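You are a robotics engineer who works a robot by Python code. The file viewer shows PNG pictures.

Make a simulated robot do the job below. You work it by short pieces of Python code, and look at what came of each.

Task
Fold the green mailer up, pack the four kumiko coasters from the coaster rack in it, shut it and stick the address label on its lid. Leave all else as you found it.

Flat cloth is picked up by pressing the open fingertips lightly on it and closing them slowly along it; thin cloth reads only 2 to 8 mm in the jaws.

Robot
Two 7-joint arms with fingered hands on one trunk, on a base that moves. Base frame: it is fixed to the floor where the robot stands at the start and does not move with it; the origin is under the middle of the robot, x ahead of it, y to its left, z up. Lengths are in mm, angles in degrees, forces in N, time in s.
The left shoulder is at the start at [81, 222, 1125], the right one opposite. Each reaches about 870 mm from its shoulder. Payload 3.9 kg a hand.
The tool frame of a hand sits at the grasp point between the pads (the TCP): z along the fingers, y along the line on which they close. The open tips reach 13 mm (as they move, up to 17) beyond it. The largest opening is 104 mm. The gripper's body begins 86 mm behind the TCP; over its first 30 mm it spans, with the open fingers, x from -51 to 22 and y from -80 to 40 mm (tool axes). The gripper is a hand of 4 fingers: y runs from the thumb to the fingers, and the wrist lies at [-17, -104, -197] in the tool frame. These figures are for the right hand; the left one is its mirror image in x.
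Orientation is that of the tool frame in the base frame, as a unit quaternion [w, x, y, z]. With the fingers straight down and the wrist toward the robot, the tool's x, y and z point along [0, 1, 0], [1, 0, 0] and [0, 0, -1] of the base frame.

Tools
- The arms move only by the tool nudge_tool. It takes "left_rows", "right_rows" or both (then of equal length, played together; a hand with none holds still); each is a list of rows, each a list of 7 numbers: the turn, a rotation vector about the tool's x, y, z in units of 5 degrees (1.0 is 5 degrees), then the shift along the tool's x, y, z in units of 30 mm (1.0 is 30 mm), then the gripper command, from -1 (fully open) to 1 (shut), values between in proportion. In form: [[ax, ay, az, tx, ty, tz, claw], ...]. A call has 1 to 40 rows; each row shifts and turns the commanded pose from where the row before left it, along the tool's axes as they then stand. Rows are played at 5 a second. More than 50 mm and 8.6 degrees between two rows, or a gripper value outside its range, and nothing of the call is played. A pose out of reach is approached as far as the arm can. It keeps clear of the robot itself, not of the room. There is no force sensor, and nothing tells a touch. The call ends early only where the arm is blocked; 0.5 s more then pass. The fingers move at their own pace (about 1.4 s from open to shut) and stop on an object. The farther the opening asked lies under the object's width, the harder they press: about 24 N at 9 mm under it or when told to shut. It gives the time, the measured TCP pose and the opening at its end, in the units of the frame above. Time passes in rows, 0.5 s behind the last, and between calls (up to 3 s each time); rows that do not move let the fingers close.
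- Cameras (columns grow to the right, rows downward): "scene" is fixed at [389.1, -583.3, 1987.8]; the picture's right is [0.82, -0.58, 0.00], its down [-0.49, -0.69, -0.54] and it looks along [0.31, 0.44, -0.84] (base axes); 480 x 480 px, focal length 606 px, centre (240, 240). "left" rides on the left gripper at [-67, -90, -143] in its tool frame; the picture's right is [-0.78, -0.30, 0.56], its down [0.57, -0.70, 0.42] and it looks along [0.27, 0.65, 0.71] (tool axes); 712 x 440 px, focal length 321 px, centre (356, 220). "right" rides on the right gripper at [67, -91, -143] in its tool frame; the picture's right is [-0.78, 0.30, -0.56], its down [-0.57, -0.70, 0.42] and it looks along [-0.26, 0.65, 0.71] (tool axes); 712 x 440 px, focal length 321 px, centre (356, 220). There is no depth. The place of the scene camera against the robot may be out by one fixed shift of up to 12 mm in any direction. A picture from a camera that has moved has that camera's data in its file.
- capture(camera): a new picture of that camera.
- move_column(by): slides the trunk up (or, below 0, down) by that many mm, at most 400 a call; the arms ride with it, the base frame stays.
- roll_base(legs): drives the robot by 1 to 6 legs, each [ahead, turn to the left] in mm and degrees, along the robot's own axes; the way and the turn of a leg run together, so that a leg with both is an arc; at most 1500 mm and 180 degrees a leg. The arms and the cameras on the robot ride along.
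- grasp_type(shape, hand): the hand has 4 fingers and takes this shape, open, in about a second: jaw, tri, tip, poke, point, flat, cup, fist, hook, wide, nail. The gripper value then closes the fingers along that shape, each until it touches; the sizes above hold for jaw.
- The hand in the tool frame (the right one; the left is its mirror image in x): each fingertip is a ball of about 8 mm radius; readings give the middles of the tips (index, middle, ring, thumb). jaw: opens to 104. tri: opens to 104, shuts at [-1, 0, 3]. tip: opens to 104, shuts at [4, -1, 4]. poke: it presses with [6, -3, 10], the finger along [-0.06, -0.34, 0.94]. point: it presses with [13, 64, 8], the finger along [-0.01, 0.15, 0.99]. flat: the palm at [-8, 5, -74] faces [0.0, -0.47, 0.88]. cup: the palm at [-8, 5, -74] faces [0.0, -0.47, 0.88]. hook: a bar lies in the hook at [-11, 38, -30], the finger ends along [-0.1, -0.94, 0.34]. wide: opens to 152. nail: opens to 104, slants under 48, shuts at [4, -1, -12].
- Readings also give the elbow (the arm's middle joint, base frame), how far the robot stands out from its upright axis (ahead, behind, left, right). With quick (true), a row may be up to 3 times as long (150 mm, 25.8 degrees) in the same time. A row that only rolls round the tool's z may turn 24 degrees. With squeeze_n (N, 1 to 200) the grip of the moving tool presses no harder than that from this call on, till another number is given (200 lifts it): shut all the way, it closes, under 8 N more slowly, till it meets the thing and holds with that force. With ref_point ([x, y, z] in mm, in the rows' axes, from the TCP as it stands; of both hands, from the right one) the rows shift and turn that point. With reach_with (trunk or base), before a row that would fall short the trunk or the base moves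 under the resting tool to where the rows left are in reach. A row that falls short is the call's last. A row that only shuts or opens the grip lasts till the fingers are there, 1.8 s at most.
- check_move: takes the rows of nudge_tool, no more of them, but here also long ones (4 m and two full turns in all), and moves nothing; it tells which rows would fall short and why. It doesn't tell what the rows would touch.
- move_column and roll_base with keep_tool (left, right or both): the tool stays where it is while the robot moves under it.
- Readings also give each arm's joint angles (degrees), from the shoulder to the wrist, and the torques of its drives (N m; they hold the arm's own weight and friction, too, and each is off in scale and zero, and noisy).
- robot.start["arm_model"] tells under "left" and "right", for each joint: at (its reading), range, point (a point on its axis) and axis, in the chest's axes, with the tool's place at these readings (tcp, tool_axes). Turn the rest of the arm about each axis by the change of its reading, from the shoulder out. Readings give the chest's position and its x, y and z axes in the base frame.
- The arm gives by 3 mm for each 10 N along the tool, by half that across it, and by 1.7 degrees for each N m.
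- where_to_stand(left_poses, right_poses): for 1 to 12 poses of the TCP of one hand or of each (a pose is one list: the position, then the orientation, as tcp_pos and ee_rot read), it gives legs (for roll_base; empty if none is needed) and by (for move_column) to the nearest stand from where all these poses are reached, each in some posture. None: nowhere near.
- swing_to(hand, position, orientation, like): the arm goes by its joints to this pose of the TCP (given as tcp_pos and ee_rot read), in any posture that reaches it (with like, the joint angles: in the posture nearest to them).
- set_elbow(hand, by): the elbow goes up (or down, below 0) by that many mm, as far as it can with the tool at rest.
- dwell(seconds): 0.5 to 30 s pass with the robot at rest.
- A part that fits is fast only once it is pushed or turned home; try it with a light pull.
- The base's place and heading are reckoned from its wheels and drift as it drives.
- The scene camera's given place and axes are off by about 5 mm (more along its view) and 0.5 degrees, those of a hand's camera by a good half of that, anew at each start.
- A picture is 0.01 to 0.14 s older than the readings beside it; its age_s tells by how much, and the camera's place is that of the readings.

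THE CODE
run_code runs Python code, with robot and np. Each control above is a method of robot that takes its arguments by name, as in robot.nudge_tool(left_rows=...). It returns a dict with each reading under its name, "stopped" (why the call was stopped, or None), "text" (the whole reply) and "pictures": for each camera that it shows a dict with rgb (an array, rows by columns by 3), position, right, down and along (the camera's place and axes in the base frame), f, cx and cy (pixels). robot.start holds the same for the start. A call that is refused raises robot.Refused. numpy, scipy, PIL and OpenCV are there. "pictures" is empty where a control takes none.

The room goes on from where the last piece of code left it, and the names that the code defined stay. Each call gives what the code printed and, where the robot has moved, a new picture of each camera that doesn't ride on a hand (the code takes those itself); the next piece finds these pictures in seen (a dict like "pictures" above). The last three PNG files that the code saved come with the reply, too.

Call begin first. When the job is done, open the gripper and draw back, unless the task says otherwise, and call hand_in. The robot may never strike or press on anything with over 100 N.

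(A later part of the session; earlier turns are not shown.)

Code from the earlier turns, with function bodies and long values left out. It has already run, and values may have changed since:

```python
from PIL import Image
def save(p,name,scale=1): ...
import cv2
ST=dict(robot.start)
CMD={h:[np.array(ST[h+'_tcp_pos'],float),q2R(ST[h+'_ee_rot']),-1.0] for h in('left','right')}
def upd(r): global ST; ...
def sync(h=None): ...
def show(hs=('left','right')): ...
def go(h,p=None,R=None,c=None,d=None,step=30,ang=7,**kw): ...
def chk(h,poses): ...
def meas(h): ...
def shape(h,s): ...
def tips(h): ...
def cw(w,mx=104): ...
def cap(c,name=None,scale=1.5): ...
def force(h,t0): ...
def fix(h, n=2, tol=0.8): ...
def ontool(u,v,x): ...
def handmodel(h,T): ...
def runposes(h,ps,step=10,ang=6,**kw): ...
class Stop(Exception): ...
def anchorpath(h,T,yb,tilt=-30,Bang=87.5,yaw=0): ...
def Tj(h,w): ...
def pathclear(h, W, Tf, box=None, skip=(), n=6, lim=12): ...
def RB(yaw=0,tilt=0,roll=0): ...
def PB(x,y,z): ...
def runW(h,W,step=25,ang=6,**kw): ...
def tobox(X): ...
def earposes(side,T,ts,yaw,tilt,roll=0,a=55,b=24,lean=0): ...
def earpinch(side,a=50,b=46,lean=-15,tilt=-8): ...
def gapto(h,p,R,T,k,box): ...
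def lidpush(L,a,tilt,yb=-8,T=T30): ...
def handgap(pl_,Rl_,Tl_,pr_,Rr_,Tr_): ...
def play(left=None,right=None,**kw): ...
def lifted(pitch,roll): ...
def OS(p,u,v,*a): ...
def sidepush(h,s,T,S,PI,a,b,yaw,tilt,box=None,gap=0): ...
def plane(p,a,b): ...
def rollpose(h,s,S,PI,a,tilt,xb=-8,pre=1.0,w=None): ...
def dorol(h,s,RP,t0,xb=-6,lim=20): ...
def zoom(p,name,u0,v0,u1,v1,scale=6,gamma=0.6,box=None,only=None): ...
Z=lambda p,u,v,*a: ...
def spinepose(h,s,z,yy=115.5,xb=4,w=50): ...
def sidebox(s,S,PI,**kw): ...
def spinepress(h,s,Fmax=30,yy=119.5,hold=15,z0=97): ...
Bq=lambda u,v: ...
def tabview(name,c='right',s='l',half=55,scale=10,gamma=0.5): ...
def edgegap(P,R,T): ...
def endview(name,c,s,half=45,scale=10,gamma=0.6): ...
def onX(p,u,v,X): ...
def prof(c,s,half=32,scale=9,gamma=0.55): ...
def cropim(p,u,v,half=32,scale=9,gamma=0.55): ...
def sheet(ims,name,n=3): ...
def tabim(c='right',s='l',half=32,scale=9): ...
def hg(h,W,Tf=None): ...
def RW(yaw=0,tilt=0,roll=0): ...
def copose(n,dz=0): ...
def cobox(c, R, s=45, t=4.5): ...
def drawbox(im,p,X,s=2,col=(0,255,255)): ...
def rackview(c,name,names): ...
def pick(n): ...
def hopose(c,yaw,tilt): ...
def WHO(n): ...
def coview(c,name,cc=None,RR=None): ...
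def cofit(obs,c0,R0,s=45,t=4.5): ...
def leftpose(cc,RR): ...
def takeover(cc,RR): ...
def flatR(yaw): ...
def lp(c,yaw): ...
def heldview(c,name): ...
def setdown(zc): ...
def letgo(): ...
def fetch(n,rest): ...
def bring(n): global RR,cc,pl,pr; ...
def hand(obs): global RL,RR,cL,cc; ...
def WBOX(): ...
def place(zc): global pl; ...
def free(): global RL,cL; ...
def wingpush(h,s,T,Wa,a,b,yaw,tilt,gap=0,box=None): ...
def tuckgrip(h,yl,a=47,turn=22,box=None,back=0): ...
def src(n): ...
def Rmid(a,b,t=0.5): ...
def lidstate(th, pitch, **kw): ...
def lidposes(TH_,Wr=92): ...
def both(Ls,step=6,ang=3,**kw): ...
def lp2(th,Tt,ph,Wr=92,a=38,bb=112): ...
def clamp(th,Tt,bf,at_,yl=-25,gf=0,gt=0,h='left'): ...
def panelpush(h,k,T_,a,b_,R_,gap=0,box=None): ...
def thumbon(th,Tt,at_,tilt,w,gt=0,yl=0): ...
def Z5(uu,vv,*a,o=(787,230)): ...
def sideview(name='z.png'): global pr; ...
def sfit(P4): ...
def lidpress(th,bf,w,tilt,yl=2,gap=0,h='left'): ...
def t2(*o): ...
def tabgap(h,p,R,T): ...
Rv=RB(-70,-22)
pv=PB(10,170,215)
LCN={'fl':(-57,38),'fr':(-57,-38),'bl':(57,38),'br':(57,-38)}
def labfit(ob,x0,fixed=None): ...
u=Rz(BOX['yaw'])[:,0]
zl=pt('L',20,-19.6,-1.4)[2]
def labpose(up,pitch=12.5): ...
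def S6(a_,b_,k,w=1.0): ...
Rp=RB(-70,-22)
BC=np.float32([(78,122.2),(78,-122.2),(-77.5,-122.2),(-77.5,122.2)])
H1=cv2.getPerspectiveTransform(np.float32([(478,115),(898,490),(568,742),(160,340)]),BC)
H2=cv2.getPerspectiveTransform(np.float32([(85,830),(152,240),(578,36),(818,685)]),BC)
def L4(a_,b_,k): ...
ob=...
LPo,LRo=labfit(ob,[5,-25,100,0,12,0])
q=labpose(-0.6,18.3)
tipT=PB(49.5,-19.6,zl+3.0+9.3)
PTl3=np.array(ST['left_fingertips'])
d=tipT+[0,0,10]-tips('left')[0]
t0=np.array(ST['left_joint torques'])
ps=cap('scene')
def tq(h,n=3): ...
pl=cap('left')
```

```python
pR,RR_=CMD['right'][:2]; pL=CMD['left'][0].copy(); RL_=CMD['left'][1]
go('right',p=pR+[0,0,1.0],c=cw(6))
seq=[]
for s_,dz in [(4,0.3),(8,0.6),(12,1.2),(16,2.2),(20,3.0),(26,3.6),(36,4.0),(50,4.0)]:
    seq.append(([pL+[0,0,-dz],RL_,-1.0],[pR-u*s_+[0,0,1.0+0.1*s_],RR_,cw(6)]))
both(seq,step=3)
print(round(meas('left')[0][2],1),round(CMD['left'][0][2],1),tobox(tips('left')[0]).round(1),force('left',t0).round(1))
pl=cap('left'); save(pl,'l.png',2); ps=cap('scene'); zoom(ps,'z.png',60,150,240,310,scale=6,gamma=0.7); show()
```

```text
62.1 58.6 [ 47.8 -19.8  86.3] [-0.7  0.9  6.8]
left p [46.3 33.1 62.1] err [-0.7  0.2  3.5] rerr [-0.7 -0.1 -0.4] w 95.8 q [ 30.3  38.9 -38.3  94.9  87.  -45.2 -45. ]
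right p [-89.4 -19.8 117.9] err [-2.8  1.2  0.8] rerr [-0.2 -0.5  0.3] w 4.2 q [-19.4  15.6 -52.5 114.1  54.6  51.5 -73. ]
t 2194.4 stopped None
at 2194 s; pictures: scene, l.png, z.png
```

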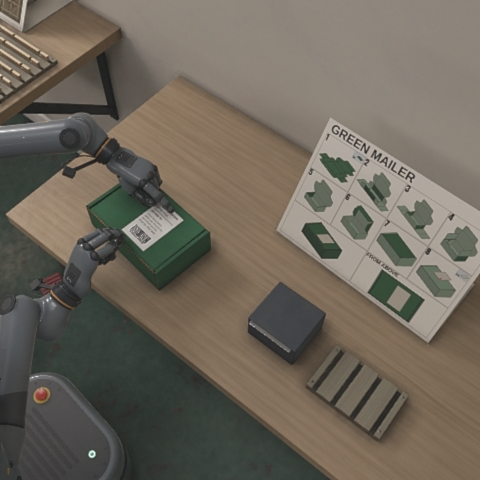

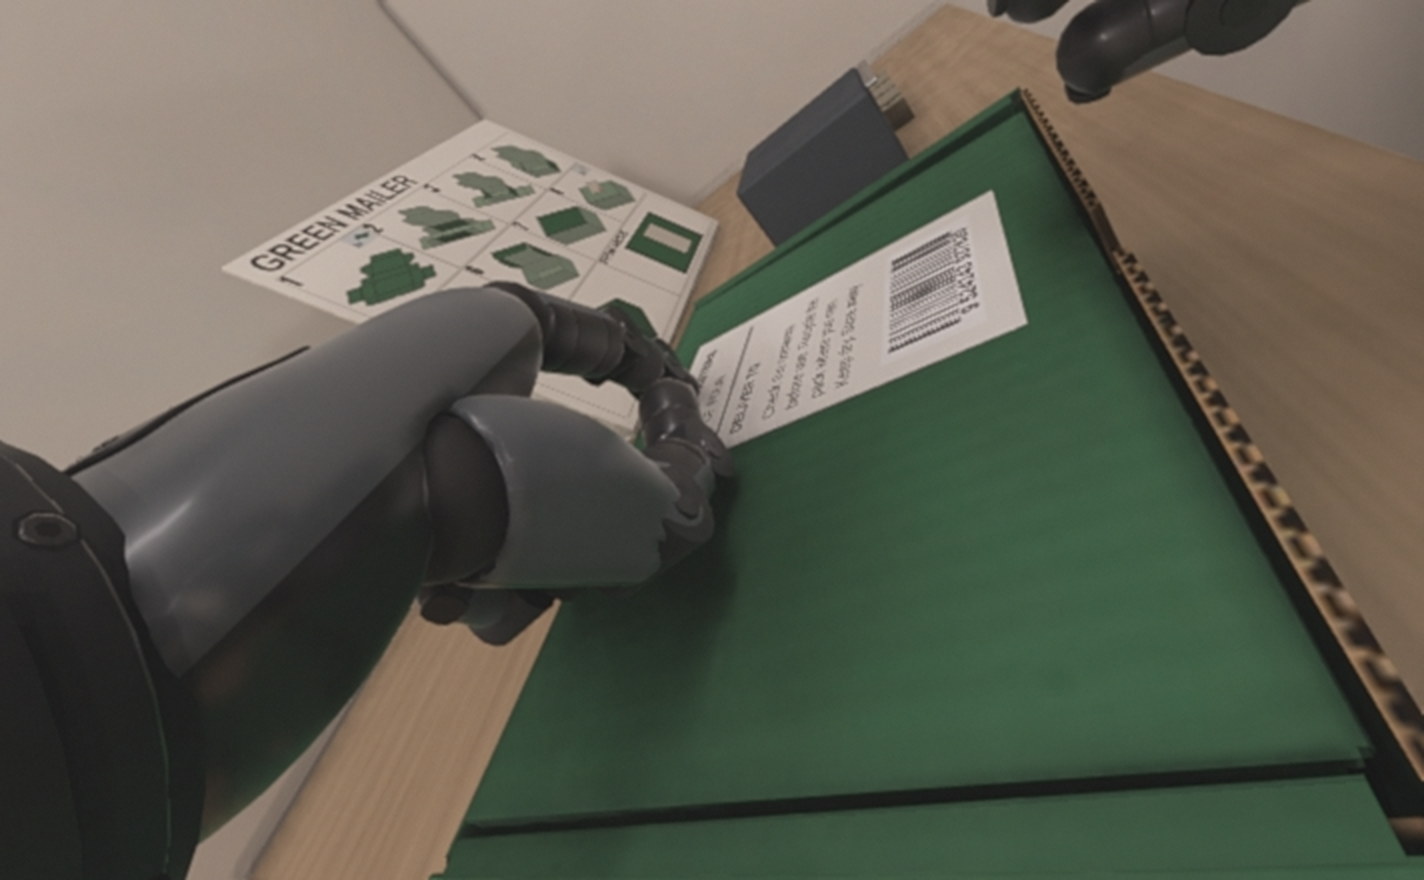

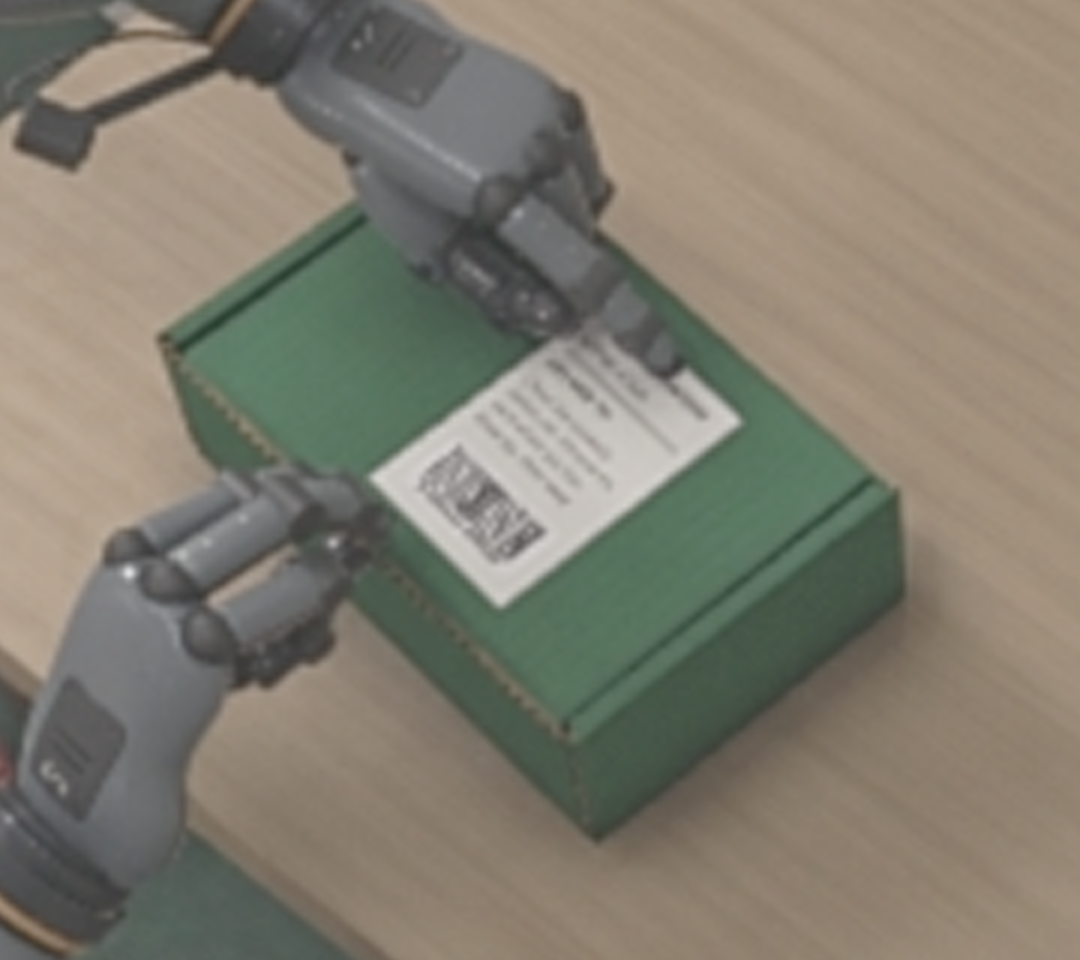

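```python
c3=cv2.perspectiveTransform(np.float32([[(370,478),(502,607),(743,422)]]),H1)[0]; print(c3.round(1),'centre',((c3[0]+c3[2])/2).round(1))
sync('right'); CMD['right'][2]=cw(6); p0,R0_=CMD['right'][:2]
W=[[p0,R0_,6],[p0+[0,-25,50],R0_,30],[np.array([-50,-220,180.]),RW(15,-62),60]]
pathclear('right',W,lambda w:Tj('right',w)); r=chk('right',[[q[0],q[1],cw(q[2])] for q in W[1:]]); assert 'every row' in r['text']
runW('right',W[1:],step=25)
go('left',p=CMD['left'][0]+[0,0,16],step=6); sync('left')
T0=np.array([-13.0,63.5,0.0])
def dab(xb,yb,Ft=7.0,hold=1.0):
    zs=79.2+(xb-76.6)*np.tan(np.radians(1.7))+8.3
    P_=PB(xb,yb,zs)-Rp@T0
    go('left',p=P_+[0,0,14],R=Rp,step=15); fix('left',n=1); go('left',p=P_+[0,0,5],step=4)
    t0=np.array(ST['left_joint torques']); go('left',p=P_+[0,0,-1],step=2)
    for i in range(6):
        F_=force('left',t0)
        if F_[2]>Ft: break
        go('left',p=CMD['left'][0]+[0,0,-1.5],step=1.5)
    upd(robot.dwell(seconds=hold)); print((xb,yb),'tip',tobox(tips('left')[0]).round(1),'F',force('left',t0).round(1),'steps',i)
    go('left',p=P_+[0,0,14],step=6)
dab(0,-19.6,Ft=8,hold=2)
pl=cap('left'); save(pl,'l.png',2); pr=cap('right'); save(pr,'r.png',2); show()
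```

```text
[[-58.6  16.2]
 [-58.8 -61.8]
 [ 57.1 -60.2]] centre [ -0.7 -22. ]
[-89. -45. 168.] {} ik 0.0 22.1 fore [-326.  -29.  161.] elb [-623. -197.  172.]
[ -50. -220.  180.] {} ik 0.0 5.2 fore [-275. -276.  237.] elb [-589. -411.  233.]
every row is in reach
right fingertips at the last pose, as now bent (base frame): [[665.0, -57.0, 987.0], [672.0, -75.0, 987.0], [628.0, -117.0, 999.0], [659.0, -69.0, 968.0]]
(0, -19.6) tip [ -1.4 -17.8  83. ] F [ 0.2  1.1 11.2] steps 5
left p [-3.4 35.2 75.7] err [-1.  -0.   0.3] rerr [-0.3 -0.1 -0. ] w 95.9 q [ 23.8  45.7 -39.  109.4  80.7 -42.1 -35.7]
right p [ -48.4 -222.6  179.7] err [ 1.6 -2.6 -0.3] rerr [-0.   0.3 -0.3] w 61.9 q [-31.7  40.6  -3.5 138.6 109.8   8.2 -76.2]
t 2208.1 stopped None
at 2208 s; pictures: scene, l.png, r.png
```

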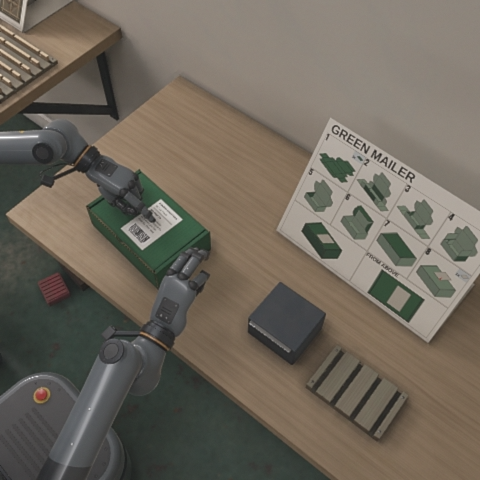

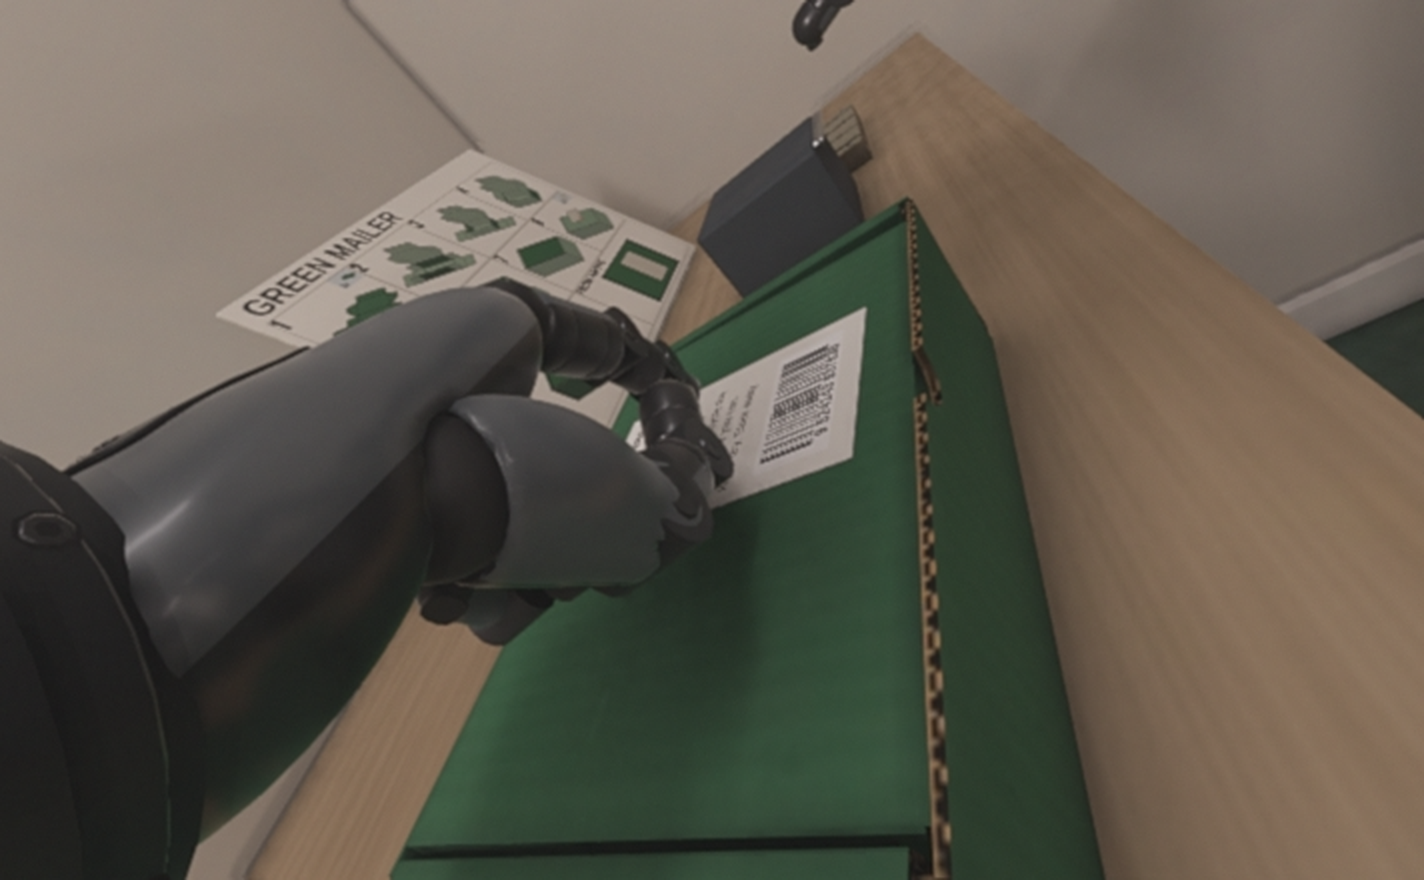

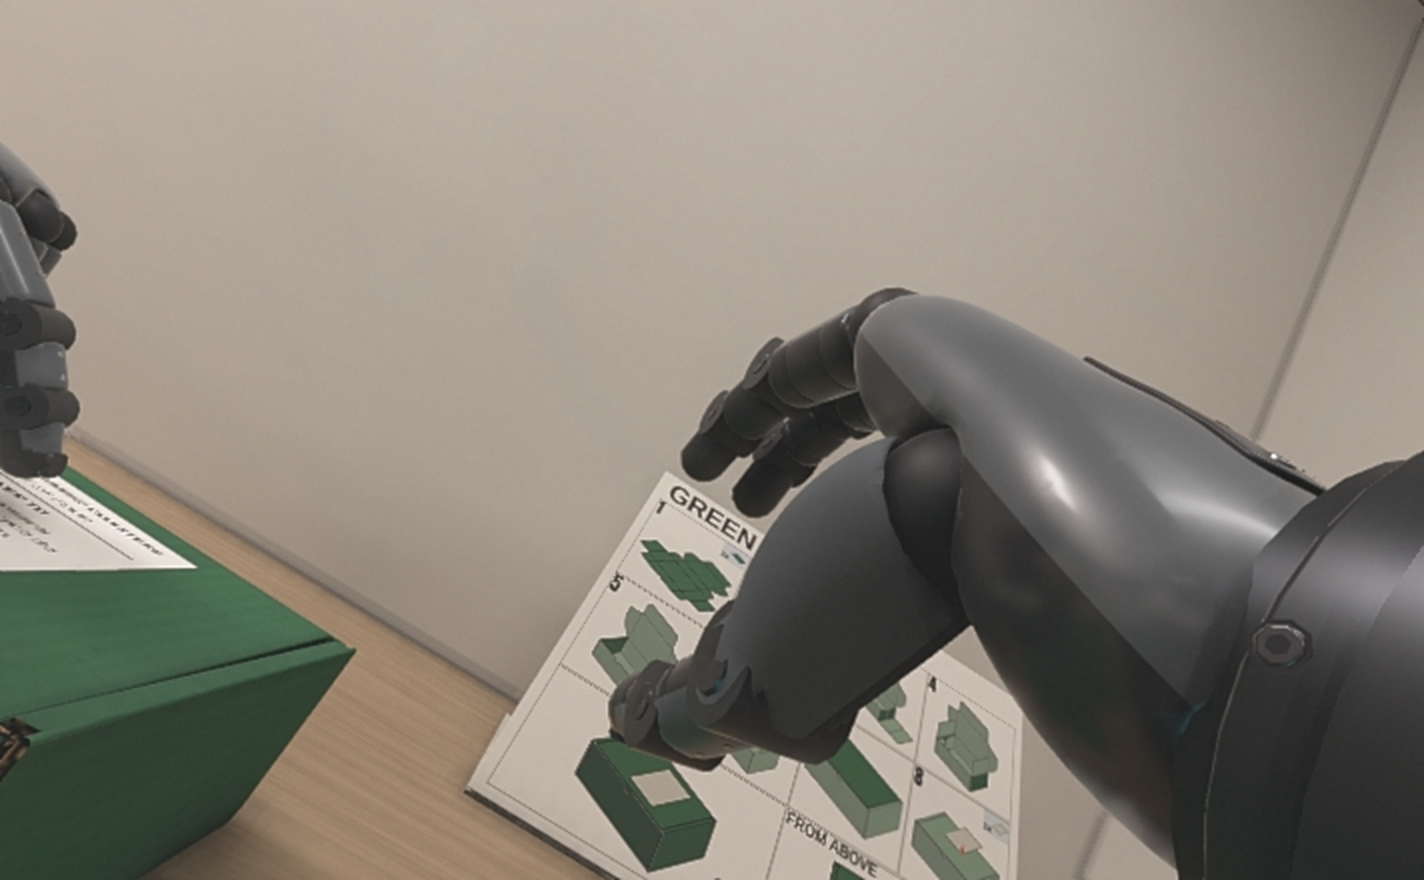

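```python
for xb,yb in [(45,-21),(45,5),(45,-47),(0,-47),(-45,-47),(-45,-21),(-45,5),(0,5)]:
    dab(xb,yb,Ft=6,hold=1.0)
runposes('left',[[CMD['left'][0]+[0,20,40],Rp],[pv,Rv]],step=20)
pl=cap('left'); save(pl,'l.png',2); ps=cap('scene'); zoom(ps,'z.png',60,150,240,310,scale=6,gamma=0.7); show()
```

```text
(45, -21) tip [ 44.  -19.   83.3] F [-1.2  2.   8.8] steps 3
(45, 5) tip [46.   5.3 84. ] F [-1.6  2.5  9.2] steps 5
(45, -47) tip [ 43.6 -47.   84.4] F [2.  0.1 5.2] steps 4
(0, -47) tip [ -0.7 -45.6  84.6] F [-1.9  1.6  8.2] steps 4
(-45, -47) tip [-43.2 -47.7  81.6] F [ 2.3 -0.1  7.6] steps 5
(-45, -21) tip [-44.3 -23.2  82.1] F [-1.   2.6  6.3] steps 2
(-45, 5) tip [-44.4   6.2  83.1] F [-1.7  3.2  5.7] steps 2
(0, 5) tip [ 0.5  5.6 83.1] F [1.5 0.9 6.6] steps 4
left p [ 20.3 168.4 212.8] err [ 0.1  1.1 -2.2] rerr [-0.3 -0.2  0.2] w 96.1 q [ 24.8  63.1 -18.  110.5 107.2 -56.8 -42.3]
right p [ -47.8 -220.8  180.3] err [ 2.2 -0.8  0.3] rerr [ 0.1  0.3 -0.1] w 61.9 q [-31.7  40.7  -3.5 138.6 109.8   8.2 -76.3]
t 2271.8 stopped None
at 2272 s; pictures: scene, l.png, z.png
```

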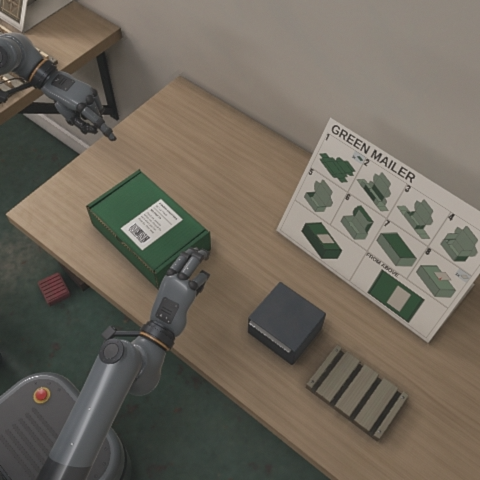

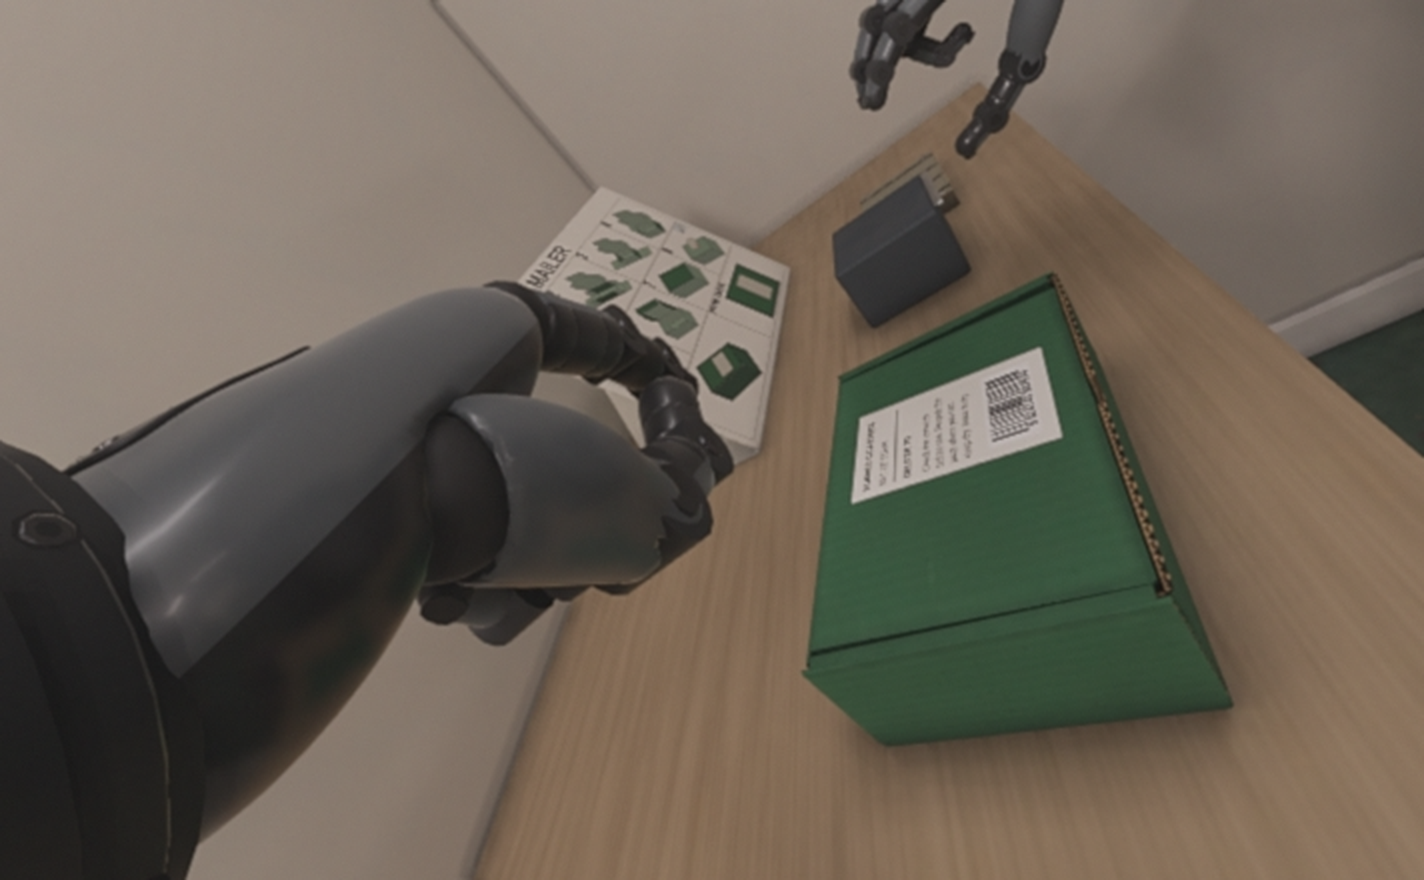

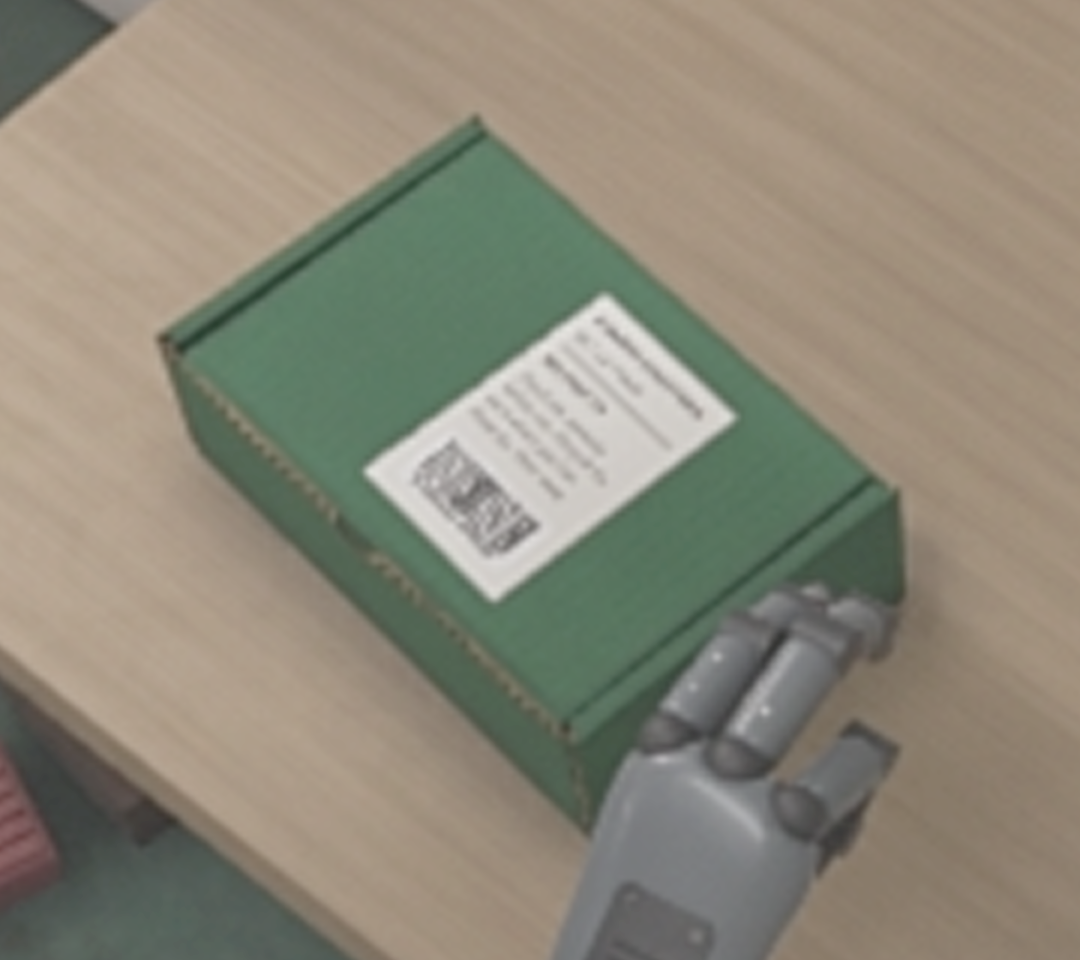

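```python
def labscene(p_):
    im=cv2.resize(np.asarray(p_['rgb'])[150:310,60:240].astype(np.uint8),None,fx=6,fy=6,interpolation=cv2.INTER_CUBIC)
    return im
c4=cv2.perspectiveTransform(np.float32([[(363,470),(494,602),(738,416),(606,292)]]),H1)[0]; print(c4.round(1),c4.mean(0).round(1))
sync('right'); CMD['right'][2]=cw(60); runW('right',[[CMD['right'][0]+[10,-70,10],CMD['right'][1],60]],step=25)
psA=cap('scene')
def rub(x0,y0,x1,y1,Ft=3.0):
    zs=lambda xb:79.2+(xb-76.6)*np.tan(np.radians(1.7))+8.3
    P_=PB(x0,y0,zs(x0))-Rp@T0
    go('left',p=P_+[0,0,40],R=Rp,step=20); go('left',p=P_+[0,0,14],step=10); fix('left',n=1); go('left',p=P_+[0,0,5],step=4)
    t0=np.array(ST['left_joint torques']); go('left',p=P_+[0,0,-1],step=2)
    for i in range(7):
        if force('left',t0)[2]>Ft: break
        go('left',p=CMD['left'][0]+[0,0,-1.2],step=1.5)
    print('down',tobox(tips('left')[0]).round(1),force('left',t0).round(1),i)
    go('left',p=CMD['left'][0]+PB(x1,y1,zs(x1))-PB(x0,y0,zs(x0)),step=1.5)
    print('end',tobox(tips('left')[0]).round(1),force('left',t0).round(1))
    go('left',p=CMD['left'][0]+[0,0,25],step=5)
rub(0,-19,8,-19)
runposes('left',[[CMD['left'][0]+[0,20,30],Rp],[pv,Rv]],step=20)
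psB=cap('scene'); a_=labscene(psA); b_=labscene(psB)
Image.fromarray(np.hstack([a_[80:880,130:930],b_[80:880,130:930]])).save('z.png')
Image.fromarray(np.clip(np.abs(a_.astype(int)-b_.astype(int))*3,0,255).astype(np.uint8)).save('d.png')
```

```text
[[-58.3  20.8]
 [-59.5 -58.1]
 [ 57.6 -56.9]
 [ 59.   21.1]] [ -0.3 -18.3]
down [  0.8 -19.8  83.8] [-0.1  0.7  4.7] 5
end [  6.1 -18.9  83.4] [-3.5  1.1  5.8]
at 2287 s; pictures: scene, z.png, d.png
```

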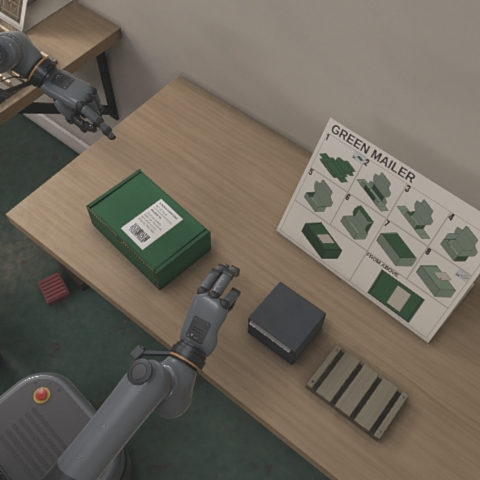

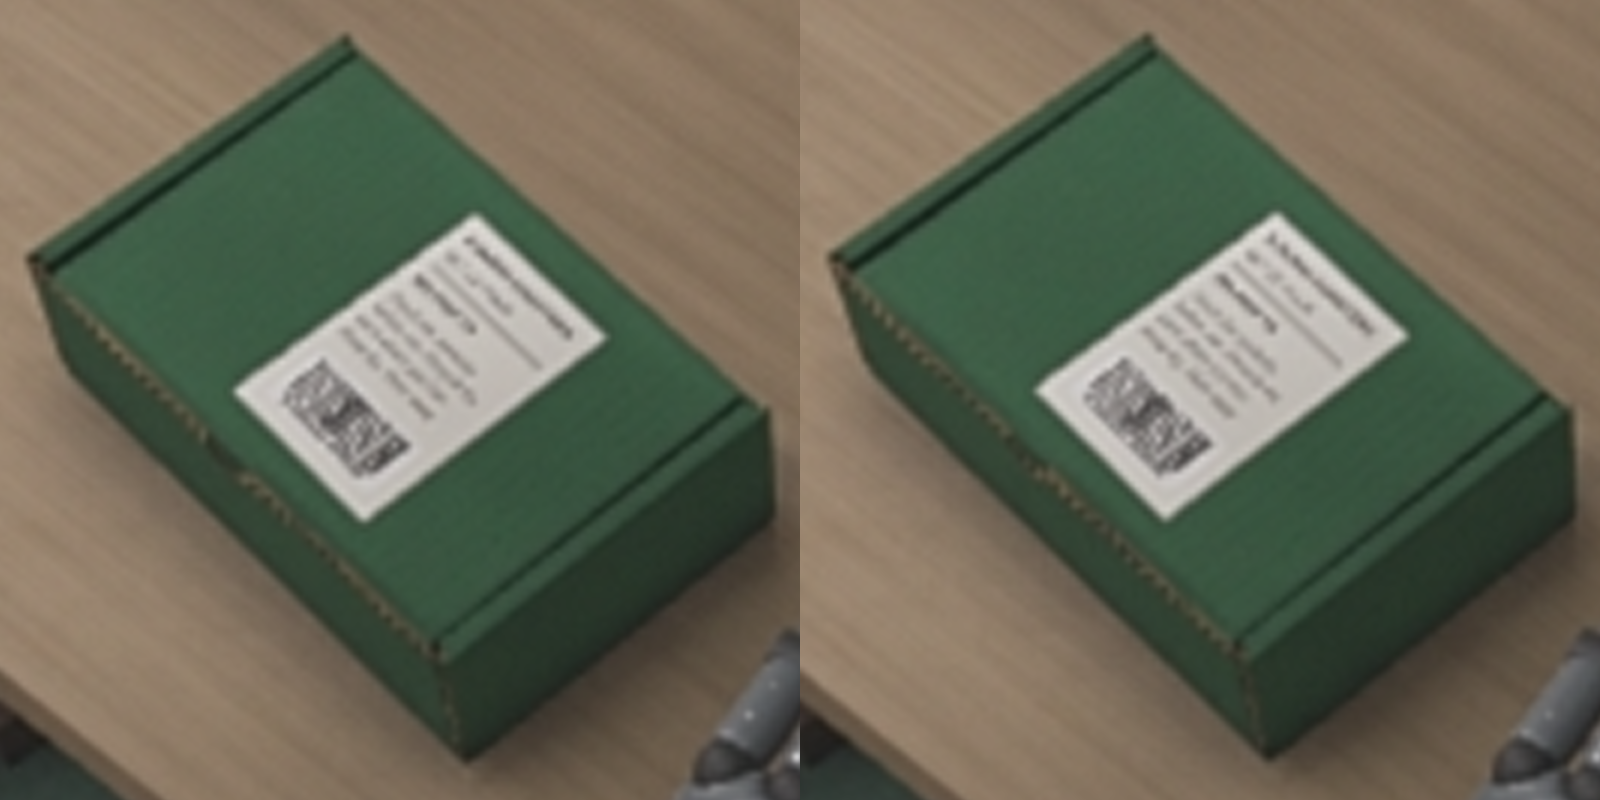

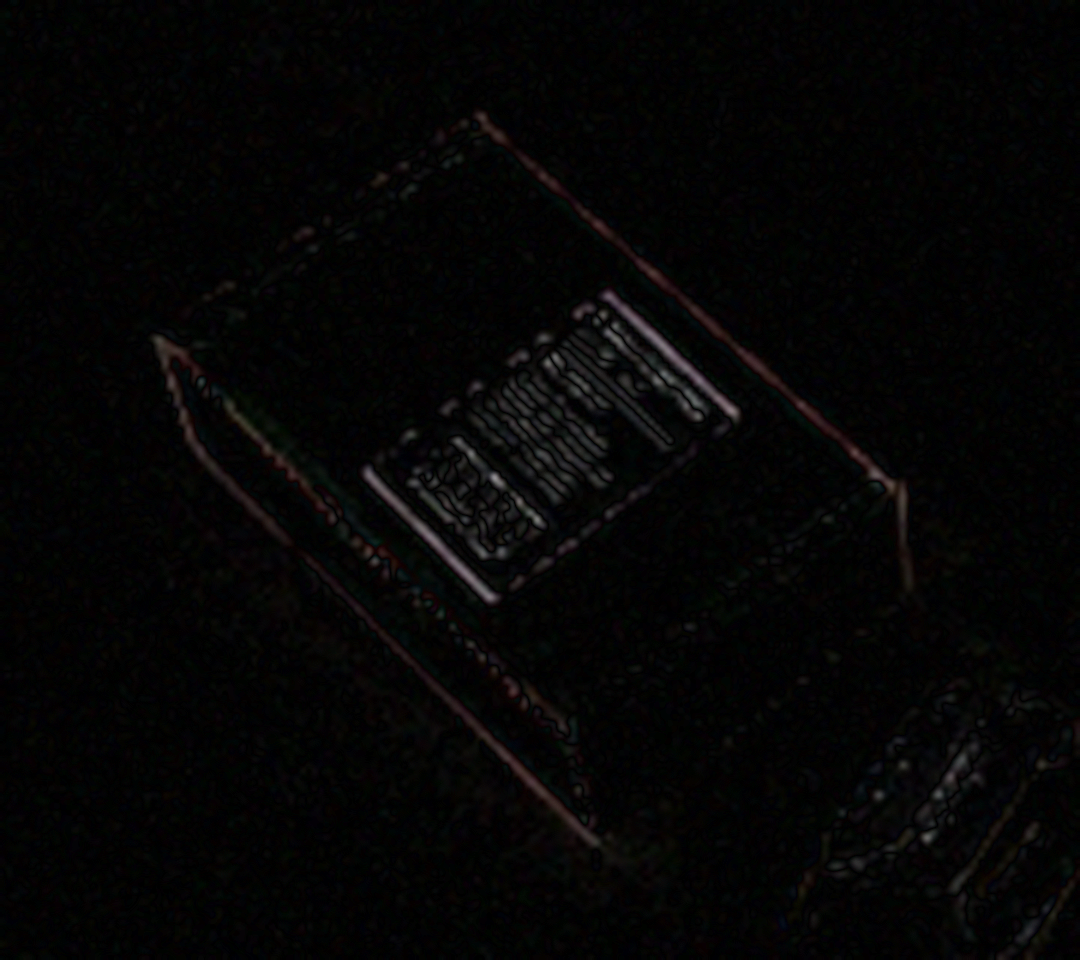

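```python
zs=lambda xb:79.2+(xb-76.6)*np.tan(np.radians(1.7))+8.3
P_=PB(4,-19,zs(4))-Rp@T0
go('left',p=P_+[0,0,45],R=Rp,step=20); go('left',p=P_+[0,0,14],step=10); fix('left',n=1); go('left',p=P_+[0,0,5],step=4)
t0=np.array(ST['left_joint torques']); go('left',p=P_+[0,0,-5.3],step=1.5)
print('down',tobox(tips('left')[0]).round(1),force('left',t0).round(1))
for k in range(3):
    go('left',p=CMD['left'][0]+PB(-7,0,zs(-7))-PB(0,0,zs(0)),step=1.5); print(tobox(tips('left')[0]).round(1),force('left',t0).round(1))
go('left',p=CMD['left'][0]+[0,0,25],step=5)
runposes('left',[[CMD['left'][0]+[0,20,30],Rp],[pv,Rv]],step=20)
psC=cap('scene'); c_=labscene(psC)
Image.fromarray(np.hstack([b_[80:880,130:930],c_[80:880,130:930]])).save('z.png')
Image.fromarray(np.clip(np.abs(c_.astype(int)-b_.astype(int))*3,0,255).astype(np.uint8)).save('d.png')
```

```text
down [  3.6 -17.7  83.2] [-1.9  2.6  5.2]
[ -1.  -18.3  84.5] [ 2.8 -1.3  3.5]
[ -9.3 -17.3  84.1] [ 4.2 -1.   5.4]
[-13.5 -17.   82.9] [2.8 1.6 6.7]
at 2301 s; pictures: scene, z.png, d.png
```

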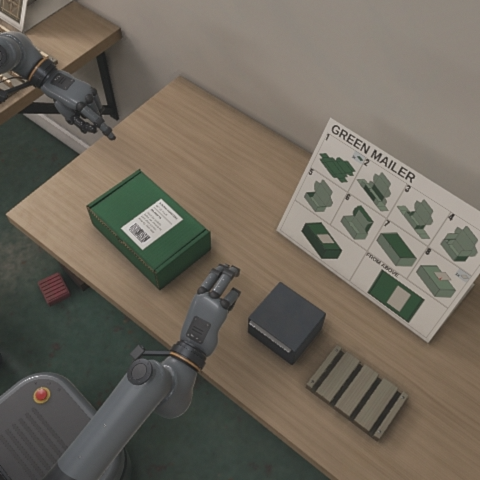

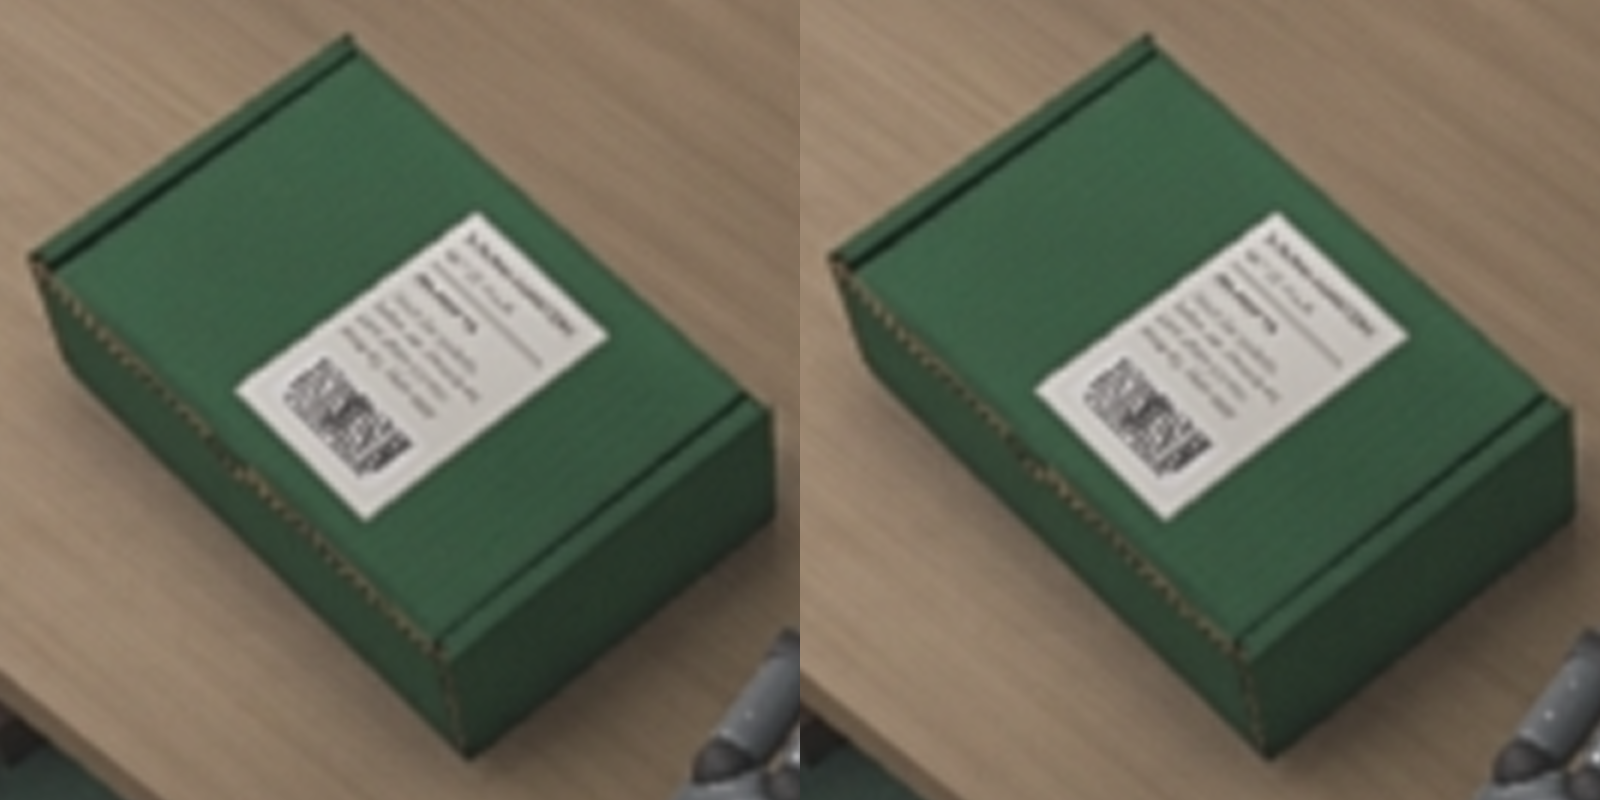

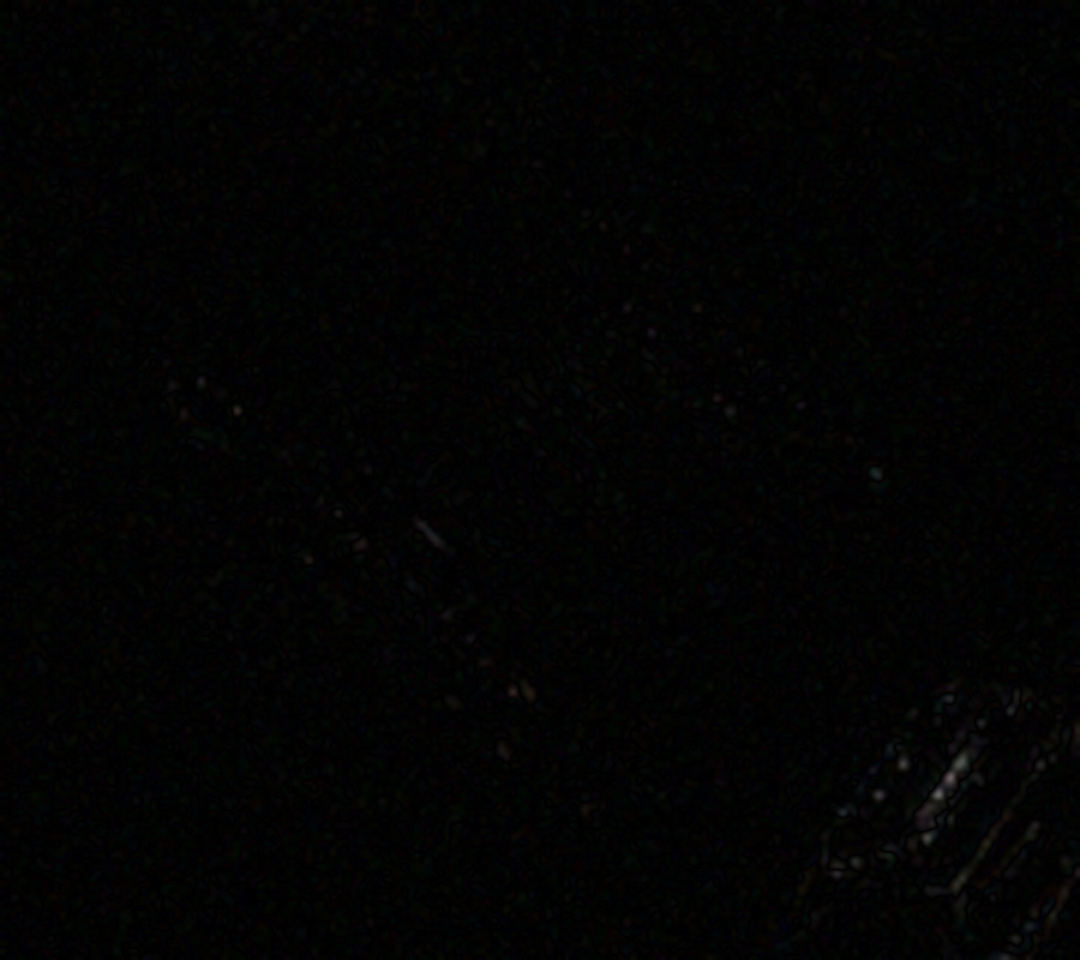

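```python
sync(); CMD['right'][2]=cw(60)
go('left',p=CMD['left'][0]+[-20,40,50],step=25); shape('left','jaw')
pR=np.array([-40,-330,250.]); r=chk('right',[[pR,RW(25,-45),cw(60)]]); assert 'every row' in r['text']
runW('right',[[pR,RW(25,-45),60]],step=25); shape('right','jaw')
upd(robot.dwell(seconds=25))
psD=cap('scene'); pl=cap('left'); pr=cap('right')
s0=np.asarray(robot.start['pictures']['scene']['rgb']).astype(np.uint8); s1=np.asarray(psD['rgb']).astype(np.uint8)
Image.fromarray(cv2.resize(np.hstack([s0,s1]),None,fx=1.7,fy=1.7,interpolation=cv2.INTER_CUBIC)).save('cmp.png')
save(pl,'l.png',2); d_=labscene(psD); print('box crop change',np.abs(d_.astype(int)-c_.astype(int))[100:700,150:900].mean().round(2)); save(pr,'r.png',2); show()
```

```text
every row is in reach
right fingertips at the last pose, as now bent (base frame): [[707.0, -148.0, 1074.0], [719.0, -165.0, 1074.0], [671.0, -222.0, 1083.0], [668.0, -189.0, 1020.0]]
box crop change 1.77
left p [  0.4 209.7 264.7] err [-1.5  2.1 -0.2] rerr [-0.   0.1 -0. ] w 97.3 q [ 21.1  71.2  -8.3 112.8 116.9 -61.  -42.8]
right p [ -41.2 -330.1  251.4] err [-1.2 -0.1  1.4] rerr [-0.2 -0.   0.1] w 102.8 q [-48.1  77.3  33.5 134.  122.5  -2.9 -43.8]
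t 2330.4 stopped None
at 2331 s; pictures: scene, cmp.png, l.png, r.png
```

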